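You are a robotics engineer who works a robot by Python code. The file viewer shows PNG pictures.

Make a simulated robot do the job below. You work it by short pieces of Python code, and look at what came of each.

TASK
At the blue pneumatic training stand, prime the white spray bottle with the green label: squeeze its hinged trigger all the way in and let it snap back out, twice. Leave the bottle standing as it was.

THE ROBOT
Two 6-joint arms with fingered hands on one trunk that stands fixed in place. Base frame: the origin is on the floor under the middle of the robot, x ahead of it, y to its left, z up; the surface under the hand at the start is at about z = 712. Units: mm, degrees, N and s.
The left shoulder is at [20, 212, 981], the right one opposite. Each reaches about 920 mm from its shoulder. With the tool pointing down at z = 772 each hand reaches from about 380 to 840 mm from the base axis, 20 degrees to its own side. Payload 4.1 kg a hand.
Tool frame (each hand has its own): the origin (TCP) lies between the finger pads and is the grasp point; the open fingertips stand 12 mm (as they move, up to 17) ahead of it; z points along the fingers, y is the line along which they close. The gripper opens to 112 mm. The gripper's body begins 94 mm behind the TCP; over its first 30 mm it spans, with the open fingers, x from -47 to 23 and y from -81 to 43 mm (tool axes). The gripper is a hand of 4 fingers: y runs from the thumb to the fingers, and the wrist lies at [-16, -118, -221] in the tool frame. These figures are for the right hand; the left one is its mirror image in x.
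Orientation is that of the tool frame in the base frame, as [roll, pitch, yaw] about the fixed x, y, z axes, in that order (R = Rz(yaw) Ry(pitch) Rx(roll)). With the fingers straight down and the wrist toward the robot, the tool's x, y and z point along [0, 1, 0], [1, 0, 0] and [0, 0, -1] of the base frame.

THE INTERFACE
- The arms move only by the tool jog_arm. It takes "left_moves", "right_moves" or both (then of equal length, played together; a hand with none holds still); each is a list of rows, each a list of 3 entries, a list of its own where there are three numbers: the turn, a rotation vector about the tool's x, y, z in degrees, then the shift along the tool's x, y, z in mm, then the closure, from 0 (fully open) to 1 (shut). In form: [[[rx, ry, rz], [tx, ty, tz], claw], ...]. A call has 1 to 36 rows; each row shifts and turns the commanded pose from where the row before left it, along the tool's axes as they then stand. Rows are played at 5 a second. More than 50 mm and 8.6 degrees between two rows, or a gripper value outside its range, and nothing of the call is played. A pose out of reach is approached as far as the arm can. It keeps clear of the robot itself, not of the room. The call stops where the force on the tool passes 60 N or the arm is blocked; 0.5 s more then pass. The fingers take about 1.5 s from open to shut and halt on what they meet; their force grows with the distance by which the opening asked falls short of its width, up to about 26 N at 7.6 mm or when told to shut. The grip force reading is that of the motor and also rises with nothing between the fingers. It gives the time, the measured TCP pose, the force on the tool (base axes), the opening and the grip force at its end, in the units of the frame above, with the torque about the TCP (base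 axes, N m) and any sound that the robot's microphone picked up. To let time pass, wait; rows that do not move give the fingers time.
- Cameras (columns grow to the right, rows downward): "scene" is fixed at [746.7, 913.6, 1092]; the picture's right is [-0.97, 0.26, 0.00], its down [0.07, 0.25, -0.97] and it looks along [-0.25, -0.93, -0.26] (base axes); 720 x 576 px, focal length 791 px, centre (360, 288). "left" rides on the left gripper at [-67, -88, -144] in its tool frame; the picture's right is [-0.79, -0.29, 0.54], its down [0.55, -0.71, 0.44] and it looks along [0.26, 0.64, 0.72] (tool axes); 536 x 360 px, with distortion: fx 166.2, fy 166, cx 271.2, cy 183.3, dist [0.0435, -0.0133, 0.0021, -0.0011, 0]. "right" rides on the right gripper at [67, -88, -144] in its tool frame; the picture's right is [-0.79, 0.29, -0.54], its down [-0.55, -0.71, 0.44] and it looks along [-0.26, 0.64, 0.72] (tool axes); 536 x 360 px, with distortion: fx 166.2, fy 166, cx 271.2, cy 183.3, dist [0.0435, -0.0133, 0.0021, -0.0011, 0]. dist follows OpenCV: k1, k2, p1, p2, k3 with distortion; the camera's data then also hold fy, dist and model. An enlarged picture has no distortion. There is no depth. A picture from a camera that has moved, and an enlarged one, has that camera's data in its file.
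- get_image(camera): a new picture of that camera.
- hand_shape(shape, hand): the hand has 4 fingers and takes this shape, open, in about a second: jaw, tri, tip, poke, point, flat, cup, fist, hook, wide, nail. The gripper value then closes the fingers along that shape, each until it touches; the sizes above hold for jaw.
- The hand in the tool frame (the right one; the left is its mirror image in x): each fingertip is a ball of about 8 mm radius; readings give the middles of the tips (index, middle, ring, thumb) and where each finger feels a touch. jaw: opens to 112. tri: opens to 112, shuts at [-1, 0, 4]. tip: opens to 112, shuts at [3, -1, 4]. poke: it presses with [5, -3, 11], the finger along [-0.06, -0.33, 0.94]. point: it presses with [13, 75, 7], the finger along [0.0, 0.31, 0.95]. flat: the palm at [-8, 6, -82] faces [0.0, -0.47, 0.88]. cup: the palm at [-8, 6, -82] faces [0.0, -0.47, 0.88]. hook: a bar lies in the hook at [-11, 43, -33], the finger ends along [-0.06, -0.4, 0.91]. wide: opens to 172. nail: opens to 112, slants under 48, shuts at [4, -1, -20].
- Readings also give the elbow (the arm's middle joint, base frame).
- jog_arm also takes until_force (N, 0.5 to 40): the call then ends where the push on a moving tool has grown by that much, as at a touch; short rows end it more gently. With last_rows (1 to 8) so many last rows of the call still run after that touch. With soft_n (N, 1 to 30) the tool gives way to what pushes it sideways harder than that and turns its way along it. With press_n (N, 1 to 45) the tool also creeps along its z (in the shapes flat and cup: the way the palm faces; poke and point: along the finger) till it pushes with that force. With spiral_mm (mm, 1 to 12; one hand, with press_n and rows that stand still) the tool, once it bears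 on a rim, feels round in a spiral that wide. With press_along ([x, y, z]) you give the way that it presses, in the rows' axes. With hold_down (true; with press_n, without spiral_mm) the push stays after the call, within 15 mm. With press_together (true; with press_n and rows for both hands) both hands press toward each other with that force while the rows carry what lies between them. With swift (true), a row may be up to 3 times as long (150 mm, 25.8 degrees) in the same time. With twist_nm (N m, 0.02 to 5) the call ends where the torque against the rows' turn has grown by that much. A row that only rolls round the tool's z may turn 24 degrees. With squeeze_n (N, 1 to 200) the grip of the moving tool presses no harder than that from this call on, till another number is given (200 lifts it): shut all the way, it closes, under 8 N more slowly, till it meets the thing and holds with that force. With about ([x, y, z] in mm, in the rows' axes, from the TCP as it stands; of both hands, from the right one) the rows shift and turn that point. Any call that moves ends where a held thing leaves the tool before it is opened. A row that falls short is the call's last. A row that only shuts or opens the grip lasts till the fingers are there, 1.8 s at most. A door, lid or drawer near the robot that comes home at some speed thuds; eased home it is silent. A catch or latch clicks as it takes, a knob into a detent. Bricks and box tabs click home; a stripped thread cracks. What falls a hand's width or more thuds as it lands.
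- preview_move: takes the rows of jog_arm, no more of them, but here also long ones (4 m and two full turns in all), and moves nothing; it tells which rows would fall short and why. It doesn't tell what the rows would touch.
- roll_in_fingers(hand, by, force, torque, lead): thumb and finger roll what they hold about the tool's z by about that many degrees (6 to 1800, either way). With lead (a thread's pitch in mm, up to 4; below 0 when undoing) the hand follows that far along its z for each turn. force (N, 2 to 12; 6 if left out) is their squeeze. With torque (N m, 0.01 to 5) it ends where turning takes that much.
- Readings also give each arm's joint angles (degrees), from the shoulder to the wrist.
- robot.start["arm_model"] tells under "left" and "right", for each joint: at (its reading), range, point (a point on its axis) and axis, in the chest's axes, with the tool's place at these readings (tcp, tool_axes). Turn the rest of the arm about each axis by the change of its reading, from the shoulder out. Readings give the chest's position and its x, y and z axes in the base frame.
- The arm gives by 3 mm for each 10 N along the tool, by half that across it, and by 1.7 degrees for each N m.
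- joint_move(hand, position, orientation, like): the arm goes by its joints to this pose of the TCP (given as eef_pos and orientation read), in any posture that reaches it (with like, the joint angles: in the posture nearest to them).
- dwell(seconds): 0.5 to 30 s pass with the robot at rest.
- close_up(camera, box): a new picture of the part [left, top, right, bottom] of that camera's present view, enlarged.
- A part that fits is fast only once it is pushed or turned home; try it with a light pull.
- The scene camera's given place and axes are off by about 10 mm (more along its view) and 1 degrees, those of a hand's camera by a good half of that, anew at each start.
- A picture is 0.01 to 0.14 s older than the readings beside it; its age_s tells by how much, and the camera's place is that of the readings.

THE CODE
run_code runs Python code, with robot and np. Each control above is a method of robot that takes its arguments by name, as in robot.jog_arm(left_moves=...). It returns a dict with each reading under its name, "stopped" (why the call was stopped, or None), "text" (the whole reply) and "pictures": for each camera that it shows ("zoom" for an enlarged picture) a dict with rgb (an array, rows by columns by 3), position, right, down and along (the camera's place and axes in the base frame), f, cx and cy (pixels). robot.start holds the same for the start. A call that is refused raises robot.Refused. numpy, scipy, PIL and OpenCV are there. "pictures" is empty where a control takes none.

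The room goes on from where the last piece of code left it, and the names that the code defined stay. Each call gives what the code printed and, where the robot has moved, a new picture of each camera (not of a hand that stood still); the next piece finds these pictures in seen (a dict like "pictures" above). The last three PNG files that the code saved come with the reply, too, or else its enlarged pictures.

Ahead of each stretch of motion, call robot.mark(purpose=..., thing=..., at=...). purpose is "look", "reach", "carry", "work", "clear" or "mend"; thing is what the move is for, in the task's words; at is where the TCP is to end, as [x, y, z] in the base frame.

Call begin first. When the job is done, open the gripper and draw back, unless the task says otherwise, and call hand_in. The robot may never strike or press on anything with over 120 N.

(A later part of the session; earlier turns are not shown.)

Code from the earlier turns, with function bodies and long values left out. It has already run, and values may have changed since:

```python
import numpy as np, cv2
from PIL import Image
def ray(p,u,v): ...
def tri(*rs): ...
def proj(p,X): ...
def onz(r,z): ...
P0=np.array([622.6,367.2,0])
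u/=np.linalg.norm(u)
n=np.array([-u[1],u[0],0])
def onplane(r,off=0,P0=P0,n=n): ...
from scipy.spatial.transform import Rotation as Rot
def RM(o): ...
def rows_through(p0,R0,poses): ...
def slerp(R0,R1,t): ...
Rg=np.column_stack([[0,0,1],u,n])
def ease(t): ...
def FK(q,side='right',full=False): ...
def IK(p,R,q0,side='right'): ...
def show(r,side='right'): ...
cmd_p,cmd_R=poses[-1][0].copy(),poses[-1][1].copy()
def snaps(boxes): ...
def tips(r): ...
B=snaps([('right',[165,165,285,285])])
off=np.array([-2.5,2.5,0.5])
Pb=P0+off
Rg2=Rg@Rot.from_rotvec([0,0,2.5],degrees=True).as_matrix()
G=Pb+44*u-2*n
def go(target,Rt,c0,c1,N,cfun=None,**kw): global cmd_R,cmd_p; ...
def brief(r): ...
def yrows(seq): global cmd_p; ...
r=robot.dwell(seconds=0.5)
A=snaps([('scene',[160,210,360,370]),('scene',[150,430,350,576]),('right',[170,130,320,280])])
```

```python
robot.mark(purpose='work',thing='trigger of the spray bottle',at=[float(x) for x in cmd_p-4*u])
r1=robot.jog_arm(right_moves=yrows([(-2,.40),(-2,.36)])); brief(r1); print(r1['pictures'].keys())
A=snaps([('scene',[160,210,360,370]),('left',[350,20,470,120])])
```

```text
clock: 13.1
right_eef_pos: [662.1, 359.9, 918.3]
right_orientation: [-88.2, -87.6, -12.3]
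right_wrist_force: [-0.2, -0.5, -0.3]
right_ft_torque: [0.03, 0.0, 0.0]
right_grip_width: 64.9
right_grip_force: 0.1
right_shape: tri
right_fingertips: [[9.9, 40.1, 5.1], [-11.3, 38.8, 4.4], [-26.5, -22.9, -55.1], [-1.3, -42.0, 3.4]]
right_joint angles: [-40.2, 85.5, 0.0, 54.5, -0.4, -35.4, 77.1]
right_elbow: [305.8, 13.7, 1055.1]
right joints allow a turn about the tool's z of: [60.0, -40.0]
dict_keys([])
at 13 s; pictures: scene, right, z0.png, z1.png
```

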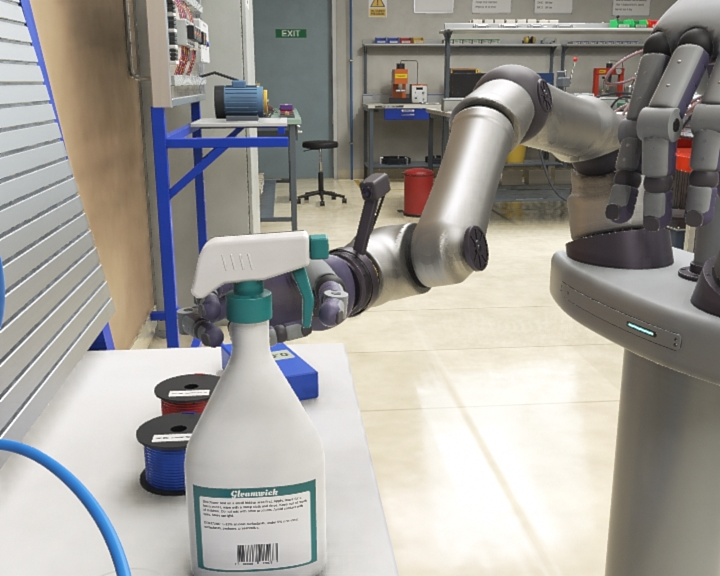

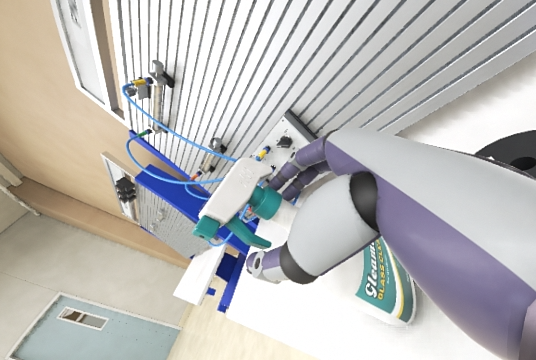

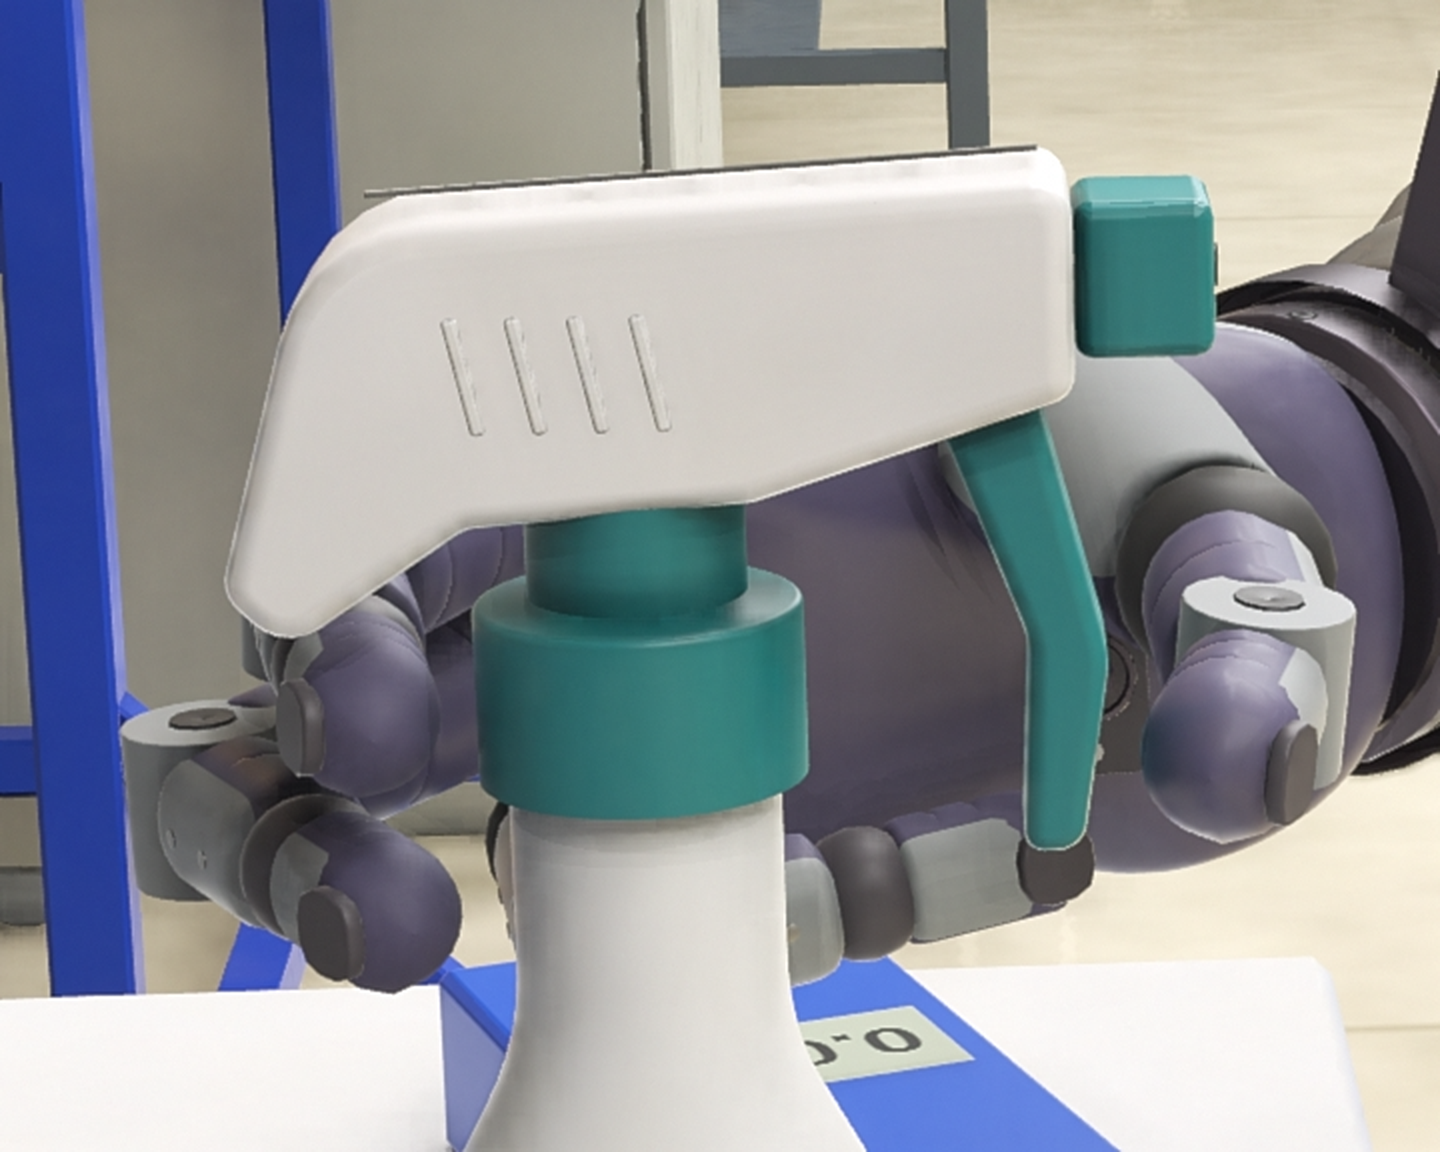

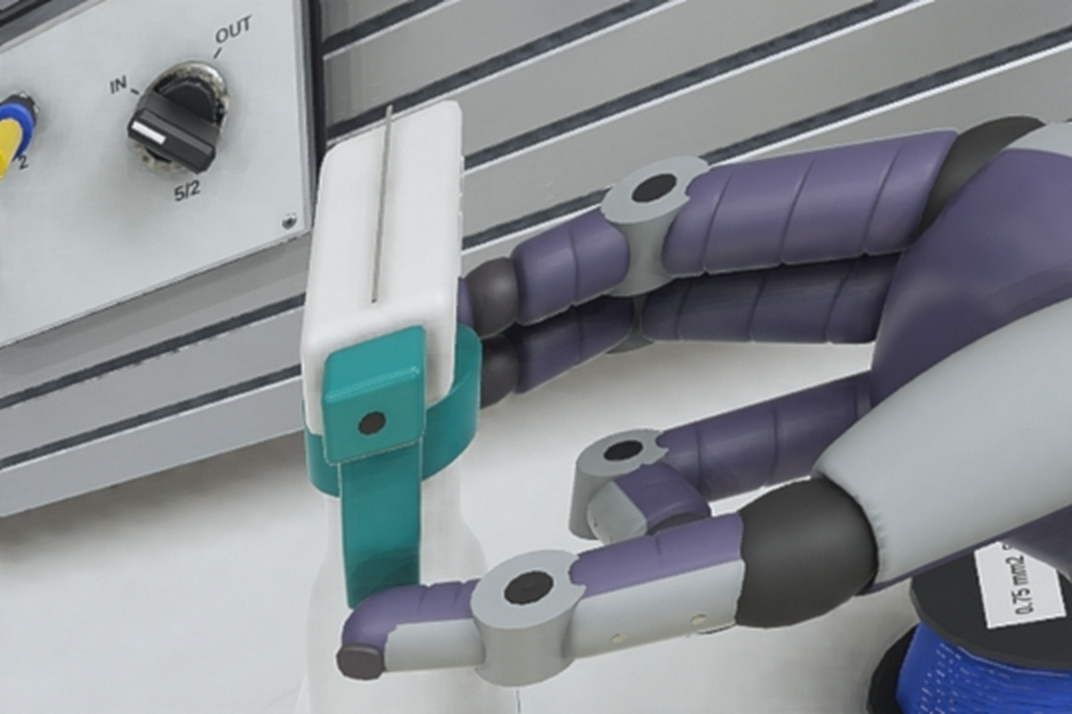

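```python
robot.mark(purpose='work',thing='trigger of the spray bottle',at=[float(x) for x in cmd_p+8*u])
rw=yrows([(0,.43),(0.8,.55),(1.5,1),(1.5,1)]); rw[0][1][2]=0.7; cmd_p=cmd_p+0.7*cmd_R[:,2]
r2=robot.jog_arm(right_moves=rw,squeeze_n=4); brief(r2)
A=snaps([('scene',[160,210,360,370])])
```

```text
clock: 15.2
right_eef_pos: [665.2, 360.3, 917.6]
right_orientation: [-86.6, -87.7, -13.8]
right_wrist_force: [-1.4, -0.2, 1.4]
right_ft_torque: [0.01, -0.04, 0.02]
right_grip_width: 56.6
right_grip_force: 4.0
right_shape: tri
right_fingertips: [[8.9, 35.4, 4.0], [-10.8, 34.6, 5.3], [-27.0, -24.6, -56.4], [0.5, -37.3, 4.0]]
right_touch: [[9.6, 30.6, 3.3], [-11.9, 27.9, 4.0], -, [1.9, -31.9, 4.6]]
right_joint angles: [-39.9, 86.0, 0.0, 53.3, -0.9, -34.7, 77.4]
right_elbow: [307.8, 15.9, 1052.3]
right joints allow a turn about the tool's z of: [30.0, -40.0]
at 15 s; pictures: scene, right, z0.png
```

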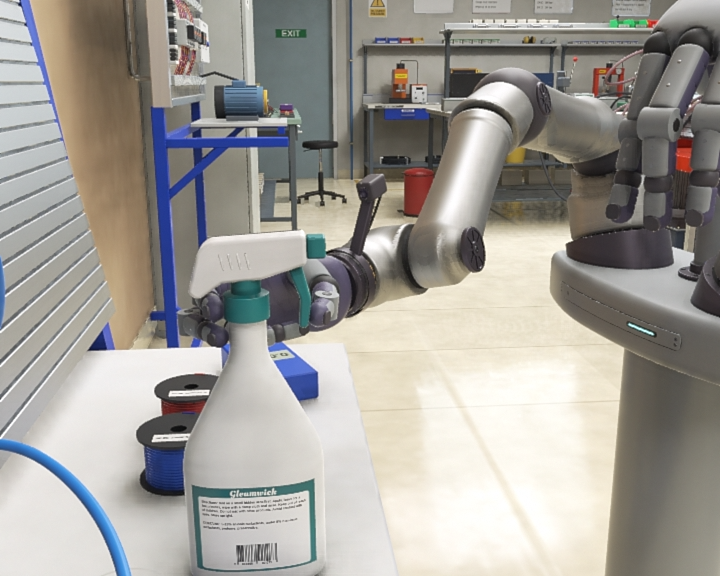

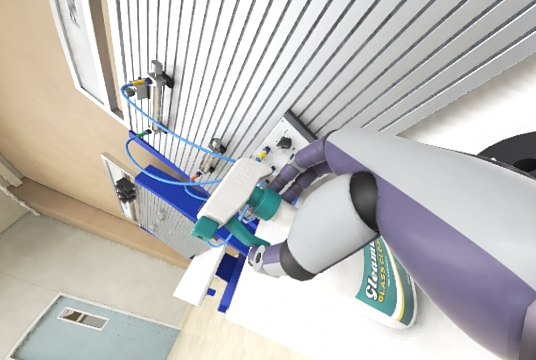

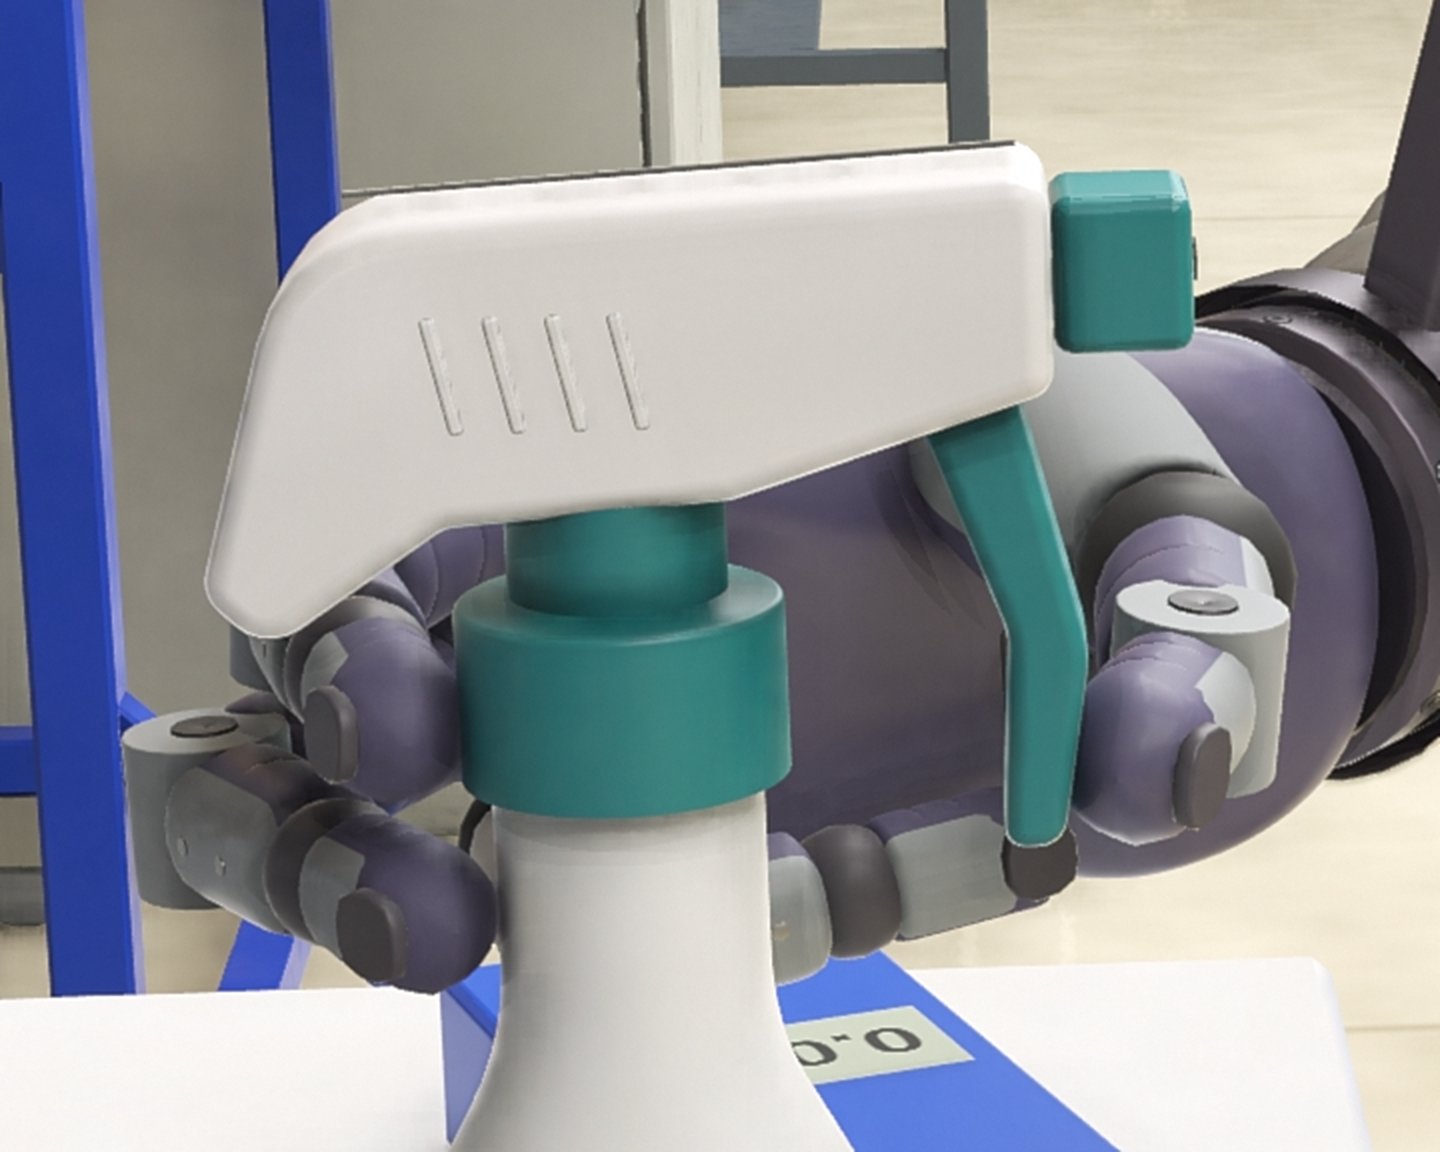

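```python
r3=robot.jog_arm(right_moves=yrows([(0.5,1),(1.2,1),(1.3,1)]),squeeze_n=8); brief(r3)
A=snaps([('scene',[160,210,360,370])])
```

```text
clock: 16.2
right_eef_pos: [669.6, 359.4, 917.9]
right_orientation: [-86.0, -87.8, -14.4]
right_wrist_force: [-1.4, 0.7, 1.5]
right_ft_torque: [0.06, -0.07, 0.06]
right_grip_width: 50.1
right_grip_force: 7.9
right_shape: tri
right_fingertips: [[9.7, 32.7, 4.0], [-10.5, 32.6, 3.5], [-27.5, -23.4, -63.2], [0.2, -35.0, 3.9]]
right_touch: [[8.6, 26.0, 4.1], [-12.2, 25.8, 4.3], -, [2.1, -28.9, 3.4]]
right_joint angles: [-39.7, 86.5, 0.0, 52.3, -1.5, -34.2, 77.7]
right_elbow: [304.9, 17.4, 1051.3]
right joints allow a turn about the tool's z of: [60.0, -40.0]
at 16 s; pictures: scene, right, z0.png
```

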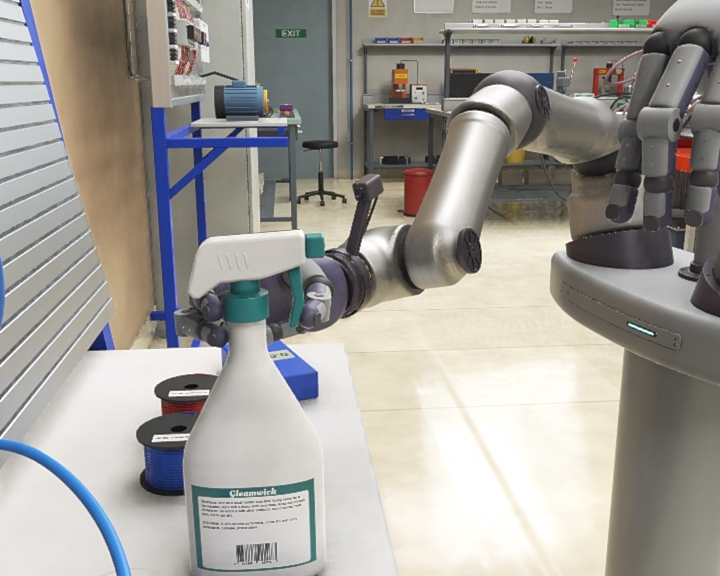

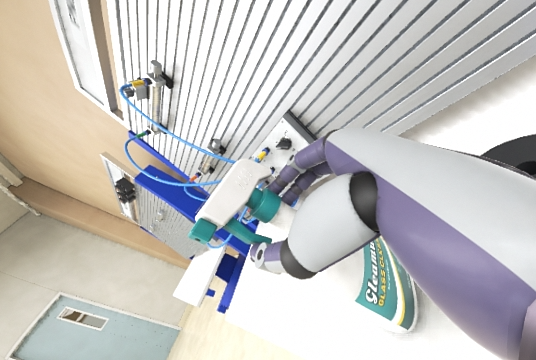

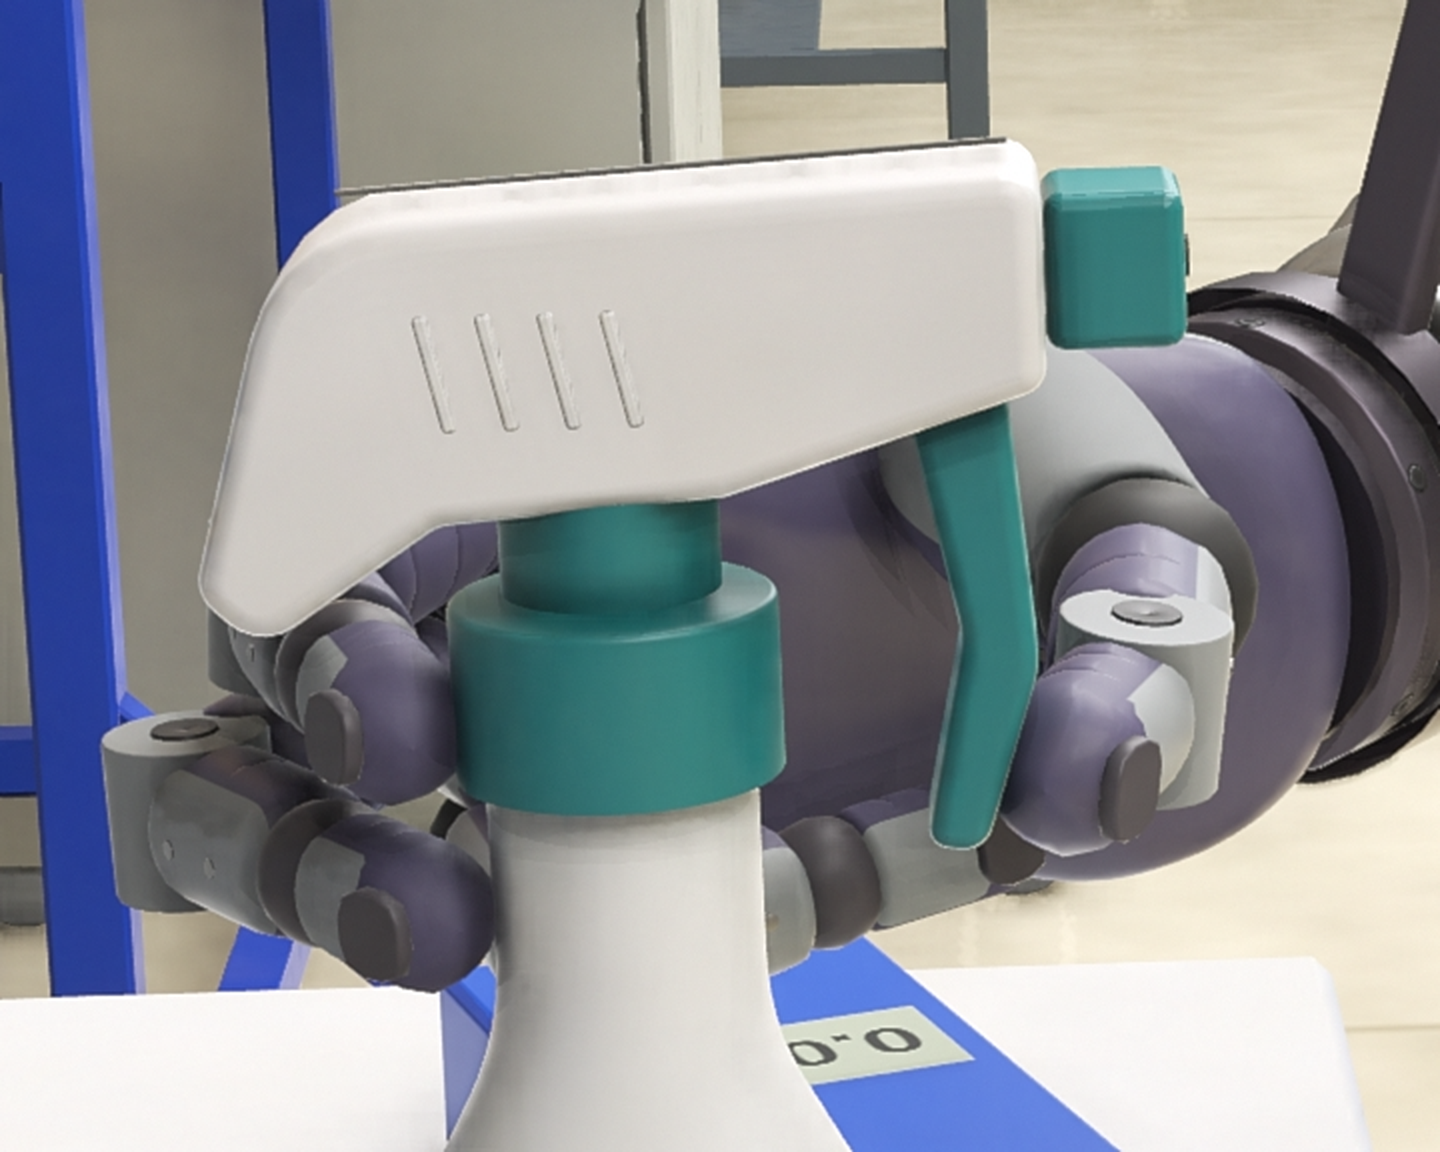

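```python
r4=robot.jog_arm(right_moves=yrows([(0.3,1),(0.4,1),(0.3,1)]),squeeze_n=11); brief(r4)
A1=robot.close_up(camera='scene',box=[160,210,360,370])['pictures']['zoom']; Image.fromarray(A1['rgb']).resize((1440,1152),Image.LANCZOS).save('a11.png')
r5=robot.jog_arm(right_moves=yrows([(0.4,1),(0.6,1),(0.5,1)]),squeeze_n=16); brief(r5)
A2=robot.close_up(camera='scene',box=[160,210,360,370])['pictures']['zoom']; Image.fromarray(A2['rgb']).resize((1440,1152),Image.LANCZOS).save('a16.png')
```

```text
clock: 17.1
right_eef_pos: [670.4, 361.2, 917.5]
right_orientation: [-86.0, -87.8, -14.5]
right_wrist_force: [-0.6, -0.5, -0.1]
right_ft_torque: [0.01, -0.13, -0.02]
right_grip_width: 42.1
right_grip_force: 10.8
right_shape: tri
right_fingertips: [[9.1, 29.9, 4.8], [-11.2, 28.2, 4.5], [-27.5, -23.4, -63.2], [-1.0, -30.0, 2.9]]
right_touch: [[8.7, 23.7, 3.7], [-12.0, 23.1, 3.9], -, [1.7, -24.5, 2.6]]
right_joint angles: [-39.7, 86.7, 0.0, 51.7, -1.3, -33.8, 77.6]
right_elbow: [308.1, 15.5, 1048.2]
right joints allow a turn about the tool's z of: [60.0, -40.0]
heard: click
clock: 17.8
right_eef_pos: [671.2, 358.2, 917.5]
right_orientation: [-88.6, -88.0, -11.8]
right_wrist_force: [-0.5, 0.8, -0.1]
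right_ft_torque: [-0.03, -0.16, -0.04]
right_grip_width: 39.7
right_grip_force: 16.2
right_shape: tri
right_fingertips: [[9.4, 28.2, 5.3], [-11.4, 26.7, 4.0], [-27.5, -23.4, -63.2], [-1.0, -30.0, 2.9]]
right_touch: [[7.4, 23.3, 4.3], [-11.7, 22.2, 4.4], -, [1.6, -24.8, 3.3]]
right_joint angles: [-39.5, 86.7, 0.0, 51.7, -1.7, -33.8, 77.8]
right_elbow: [308.9, 16.2, 1048.0]
right joints allow a turn about the tool's z of: [30.0, -40.0]
at 18 s; pictures: scene, right, a11.png, a16.png
```

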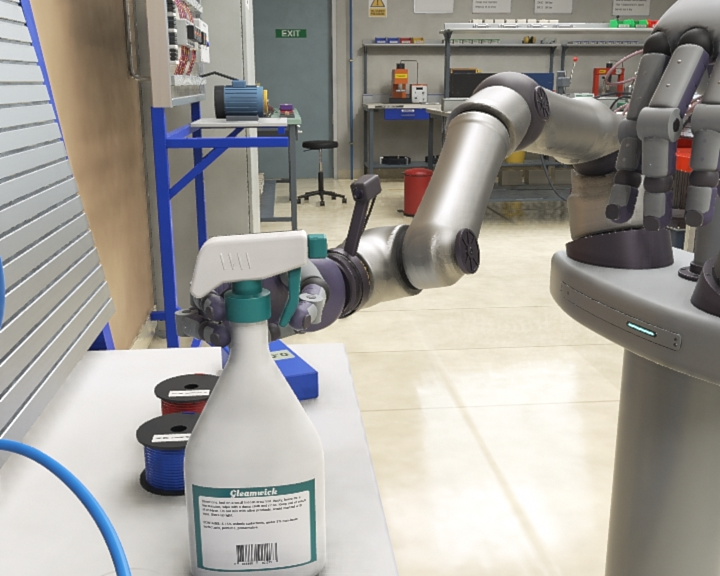

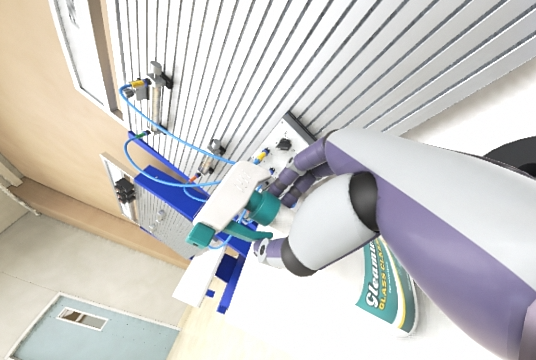

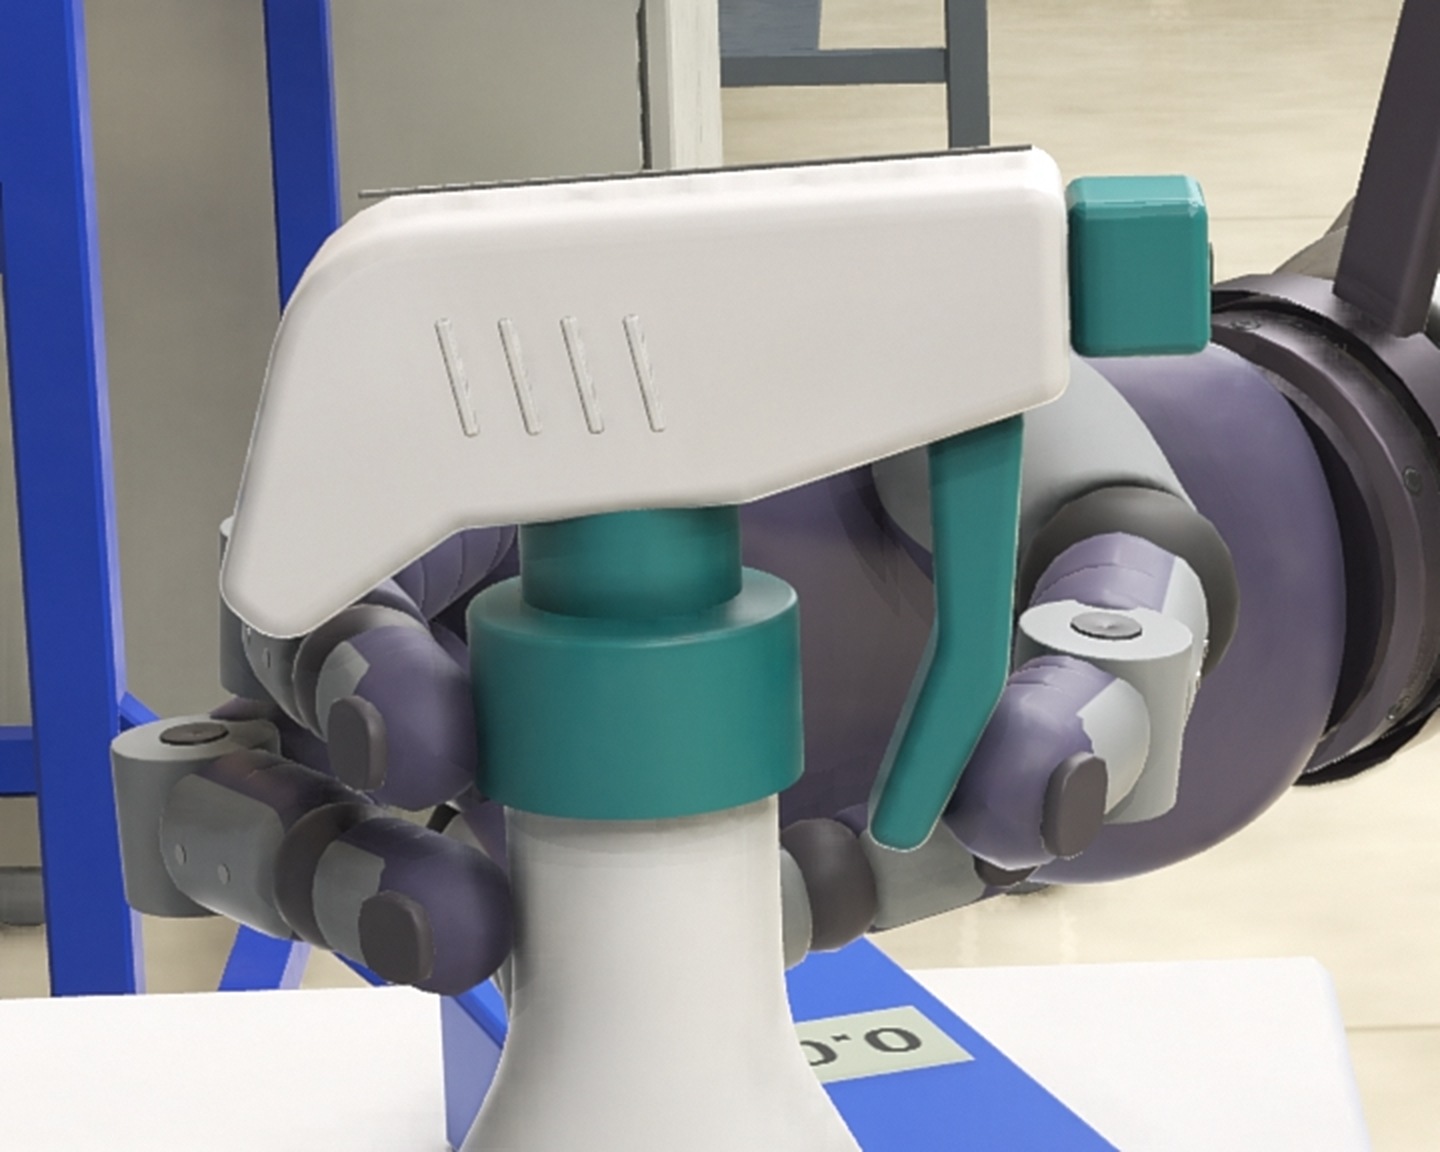

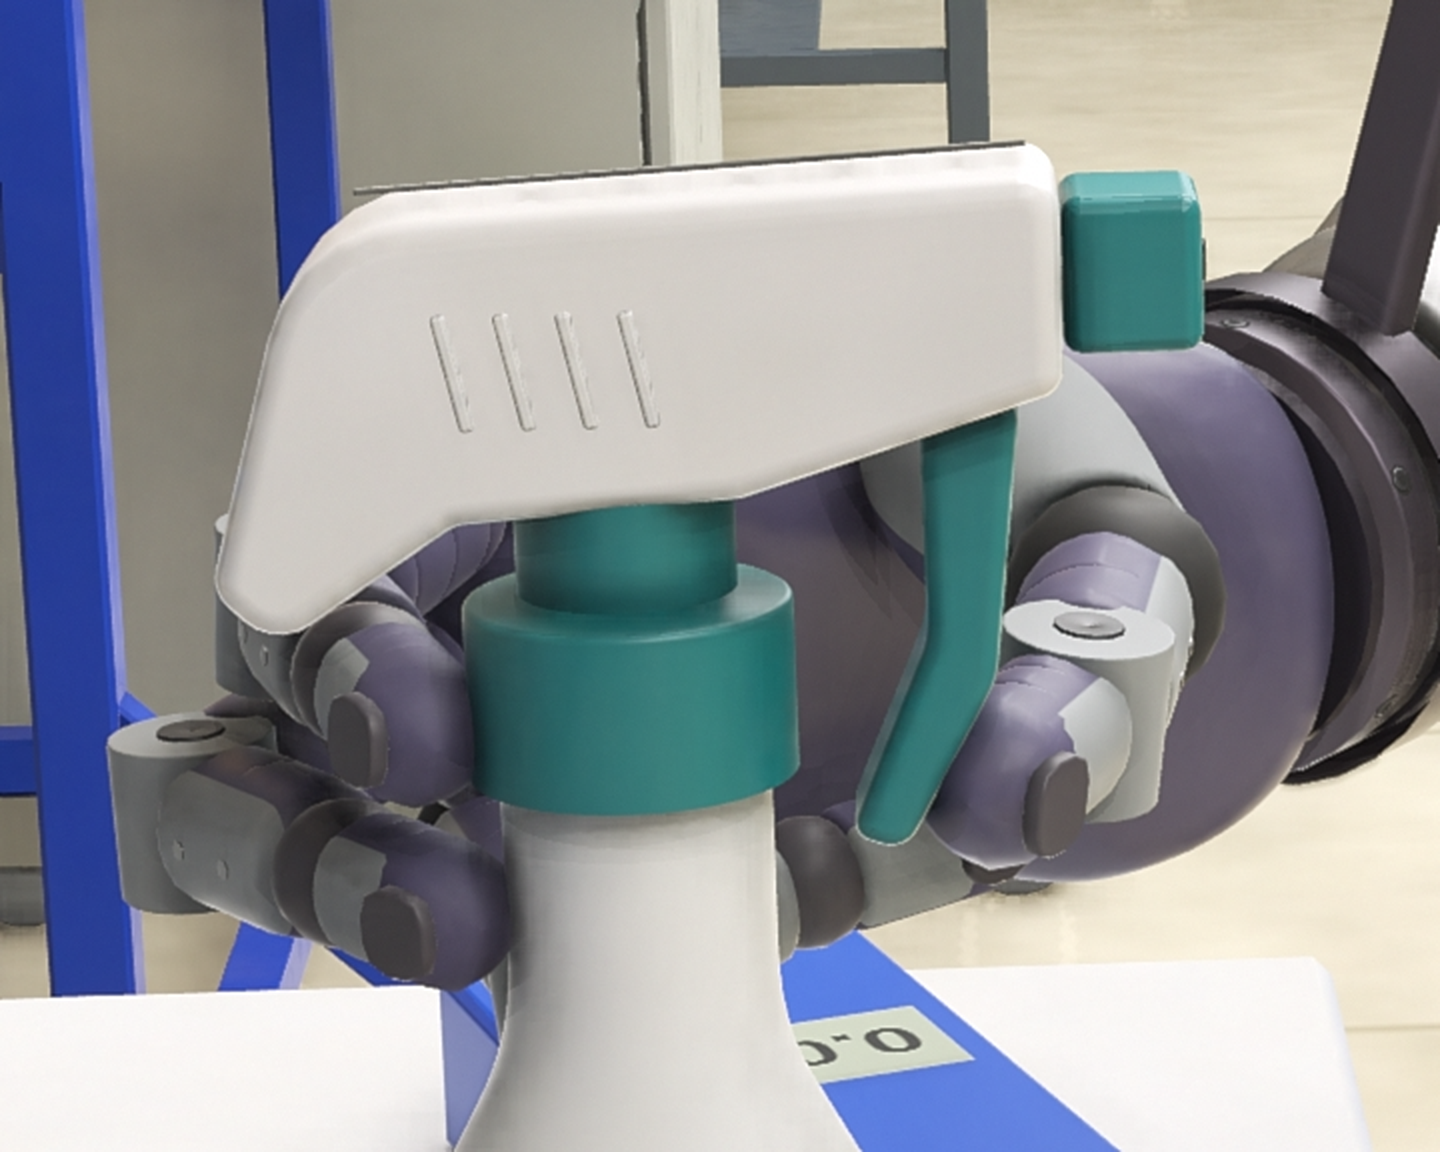

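```python
robot.mark(purpose='work',thing='trigger of the spray bottle',at=[float(x) for x in cmd_p-8*u])
r6=robot.jog_arm(right_moves=yrows([(-4,.40),(-3.5,.28),(-0.5,.25)]),squeeze_n=200); brief(r6)
A=snaps([('scene',[160,210,360,370]),('left',[350,20,470,120])])
back=cmd_p-140*n+np.array([0,0,10.])
ps=[(cmd_p+(back-cmd_p)*ease(i/9),cmd_R,0) for i in range(1,10)]
print(robot.preview_move(right_moves=rows_through(cmd_p,cmd_R,ps))['text'])
```

```text
clock: 19.3
right_eef_pos: [663.0, 361.9, 918.1]
right_orientation: [-89.0, -87.6, -11.5]
right_wrist_force: [0.9, 0.0, 0.4]
right_ft_torque: [-0.01, -0.01, -0.02]
right_grip_width: 83.2
right_grip_force: 0.1
right_shape: tri
right_fingertips: [[11.2, 49.8, 3.8], [-10.8, 51.3, 4.0], [-27.3, -20.5, -46.2], [-0.6, -50.3, 2.7]]
right_joint angles: [-40.1, 85.7, 0.0, 54.0, -0.5, -35.1, 77.1]
right_elbow: [307.7, 17.3, 1053.6]
right joints allow a turn about the tool's z of: [60.0, -40.0]
every row is in reach
right fingertips at the last pose, as now bent (base frame): [[689.0, 218.0, 937.0], [689.0, 218.0, 915.0], [608.0, 182.0, 902.0], [589.0, 235.0, 930.0]]
at 19 s; pictures: scene, right, z0.png, z1.png
```

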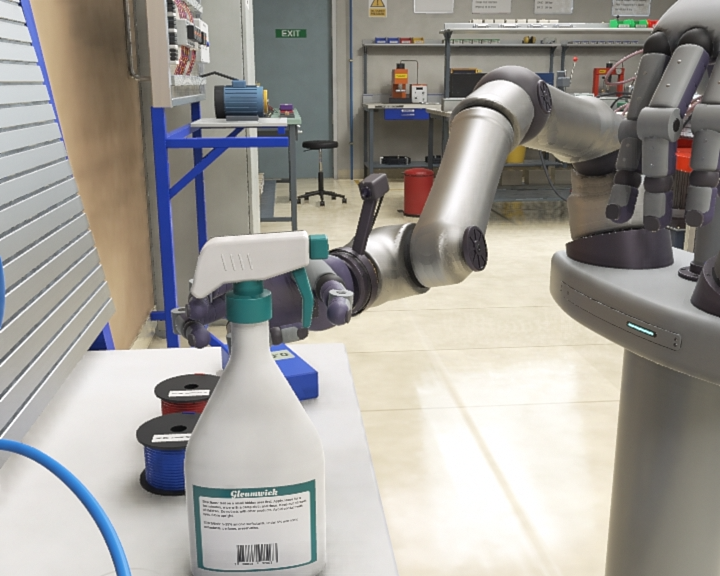

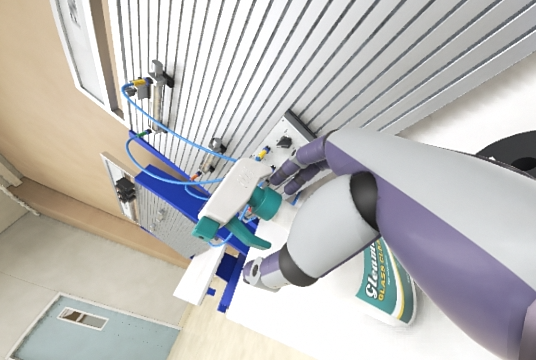

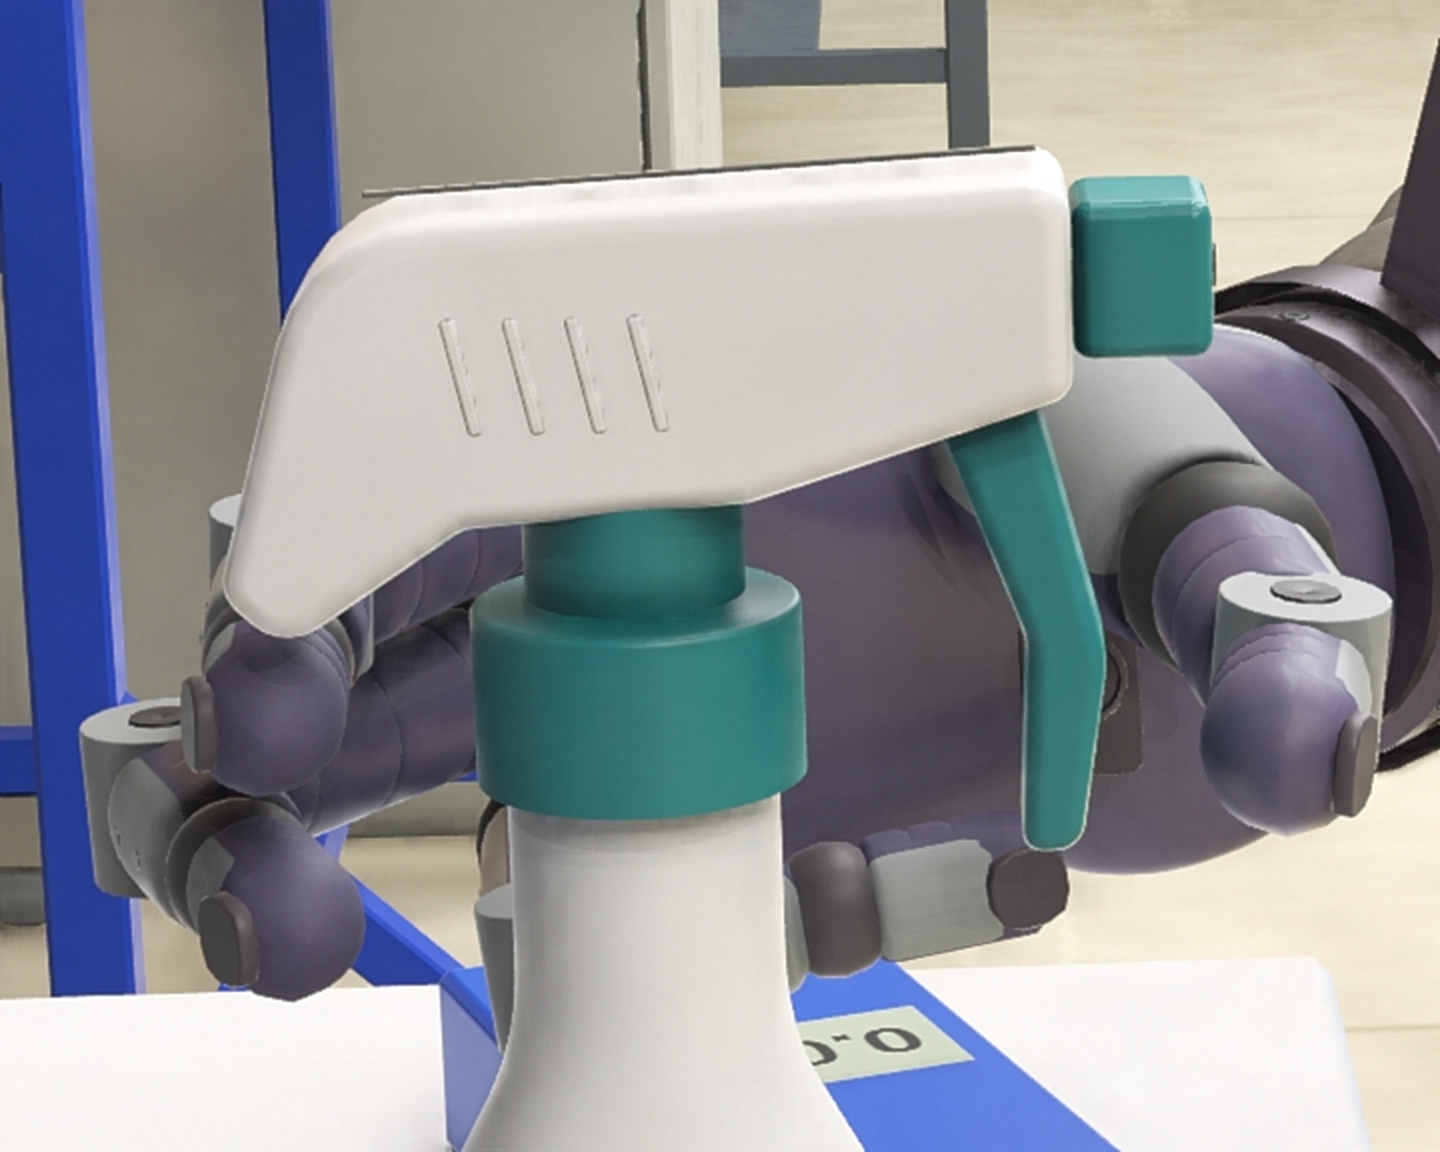

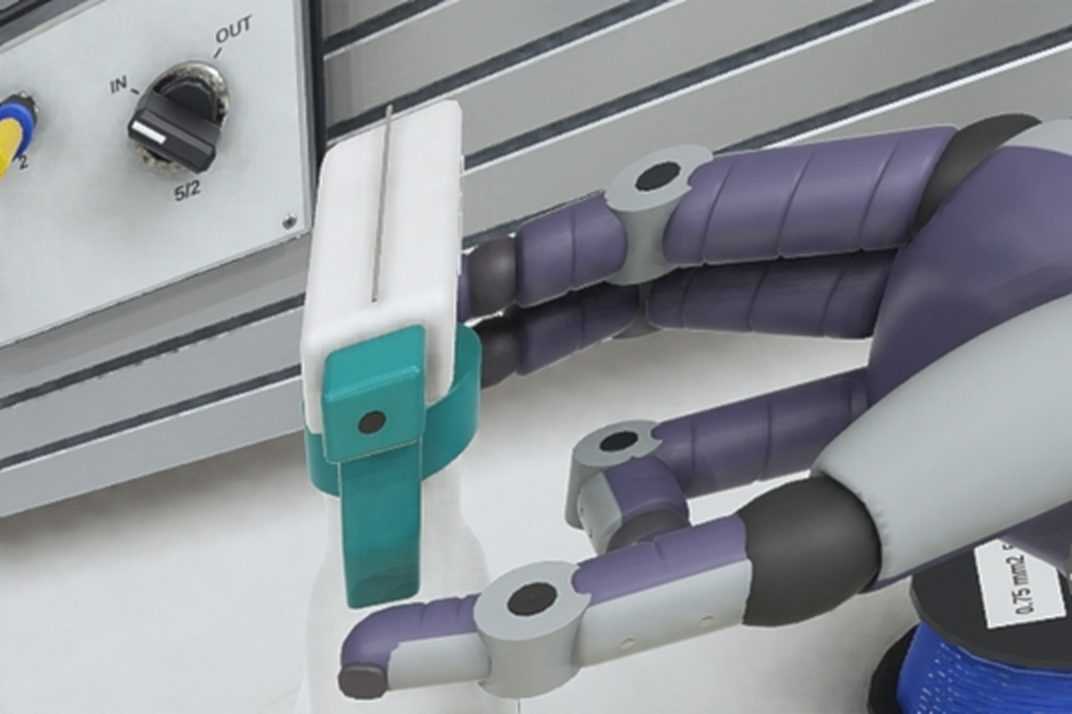

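```python
back=cmd_p-140*n
robot.mark(purpose='clear',thing='white spray bottle with the green label',at=[float(x) for x in back])
r7=go(back,cmd_R,0.25,0.0,9); brief(r7)
A=snaps([('scene',[120,200,400,576]),('left',[290,0,450,180])])
```

```text
clock: 21.6
right_eef_pos: [640.1, 223.8, 918.3]
right_orientation: [-88.0, -87.7, -12.5]
right_wrist_force: [0.2, 0.6, 0.7]
right_ft_torque: [-0.02, 0.0, -0.01]
right_grip_width: 106.8
right_grip_force: 0.1
right_shape: tri
right_fingertips: [[11.4, 62.8, 4.2], [-11.3, 63.1, 4.2], [-27.3, -20.5, -46.2], [0.1, -65.1, 2.1]]
right_joint angles: [-30.4, 69.2, 0.0, 91.7, -11.6, -56.6, 80.7]
right_elbow: [330.9, -75.0, 1134.6]
right joints allow a turn about the tool's z of: [50.0, -100.0]
at 22 s; pictures: scene, right, z0.png, z1.png
```

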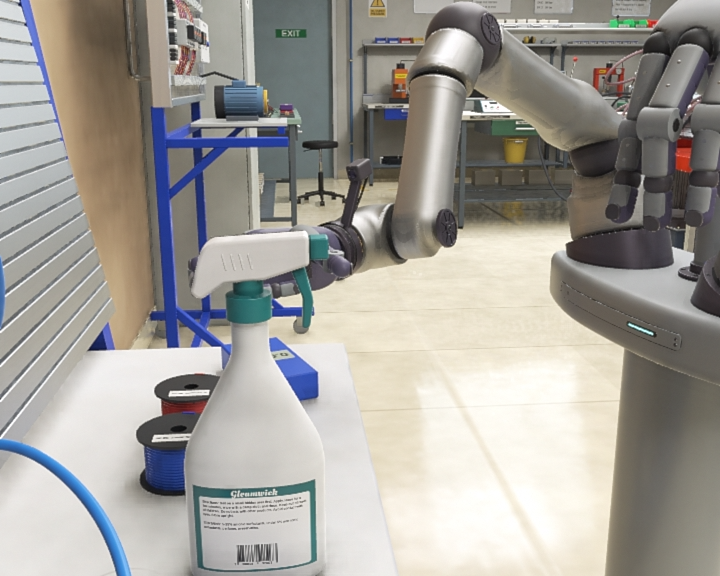

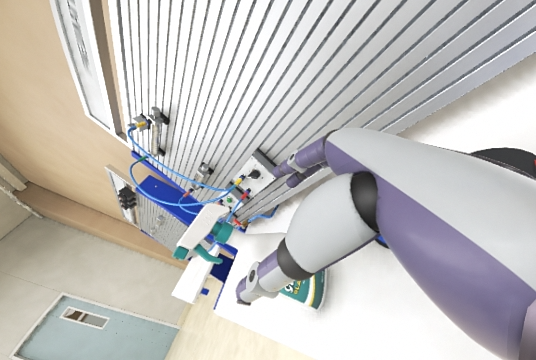

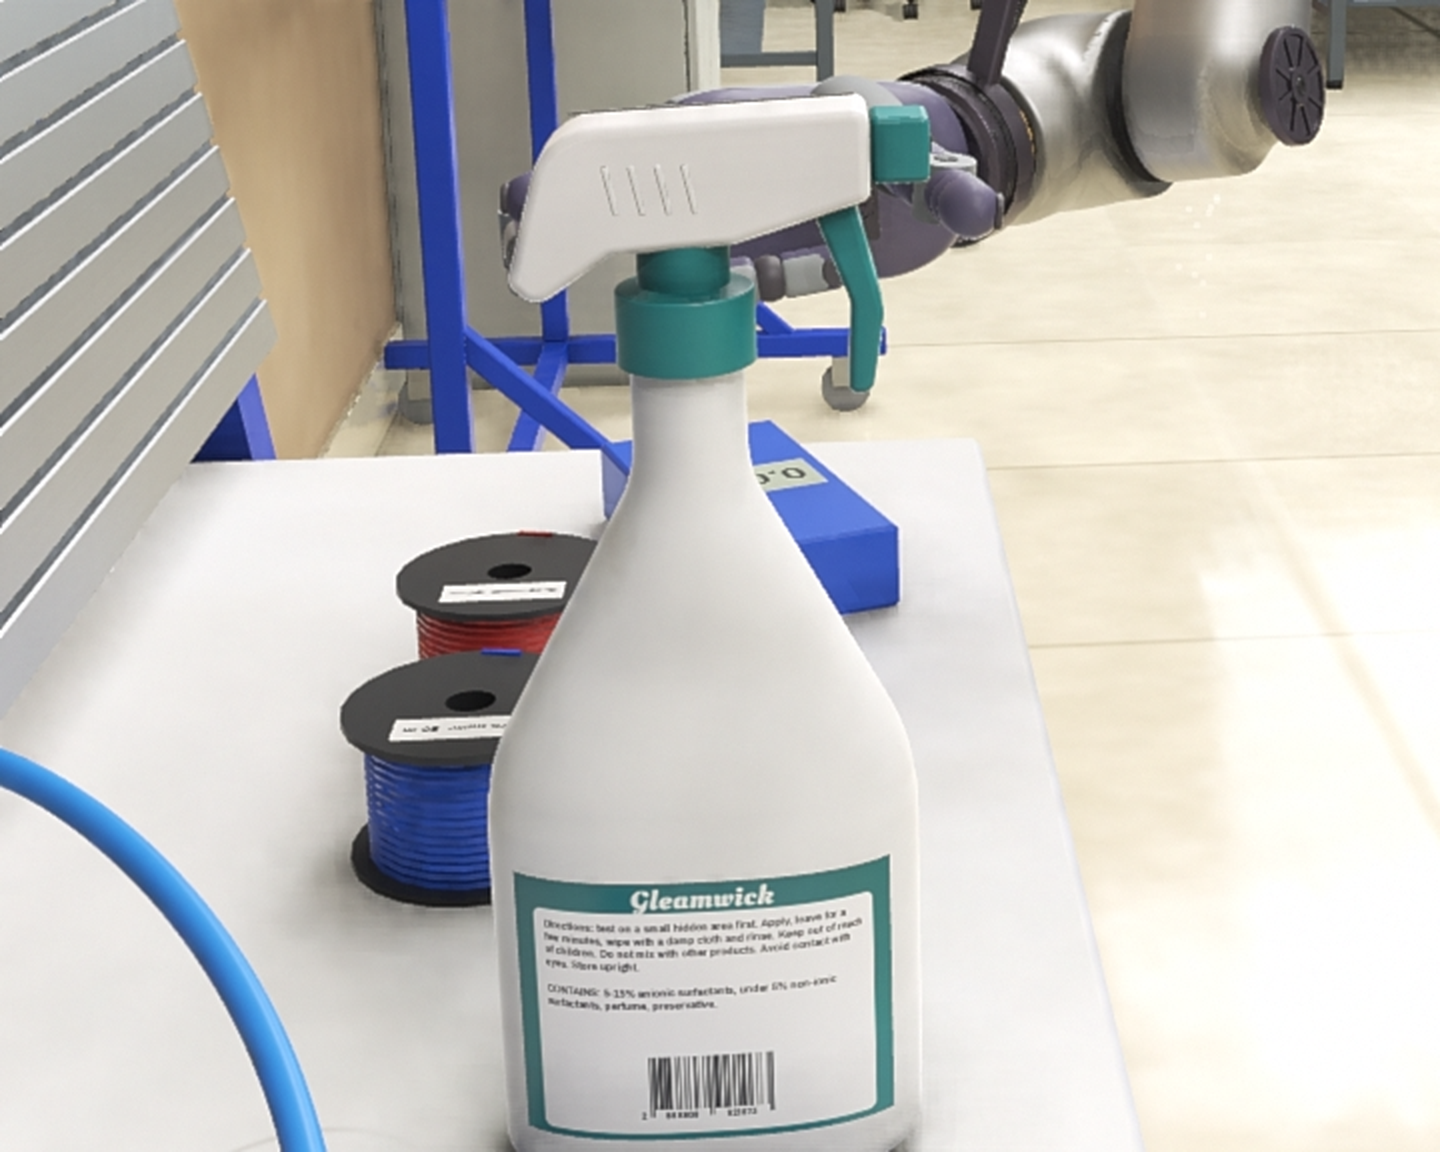

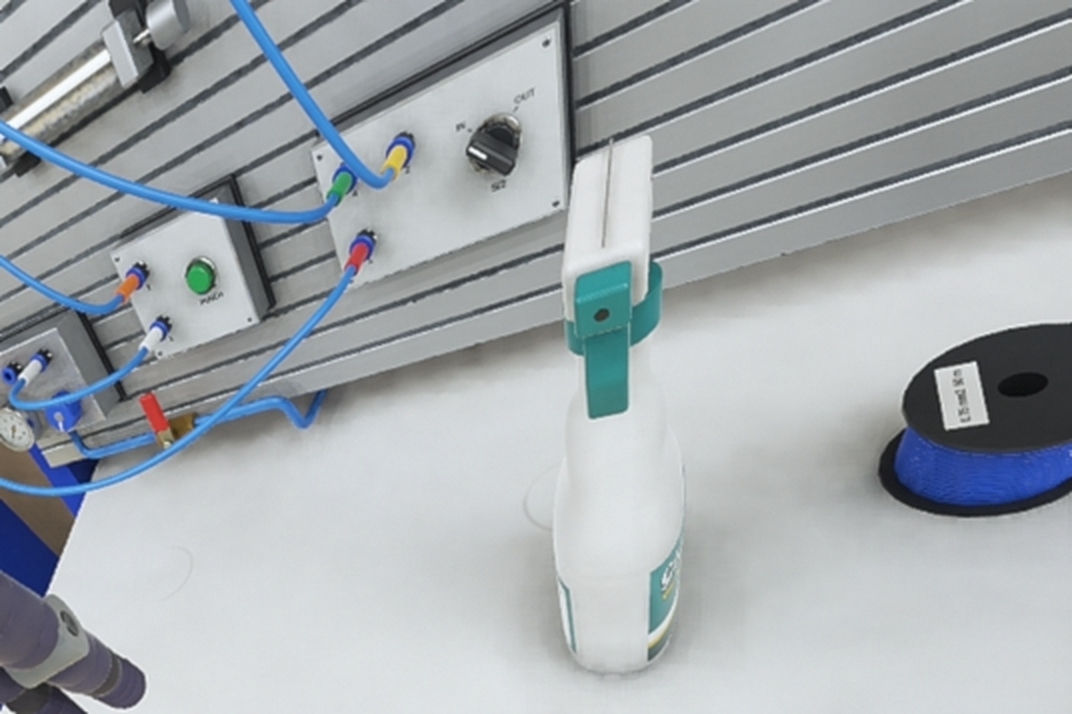

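Request:
hand_in()

```text
Handed in.
```

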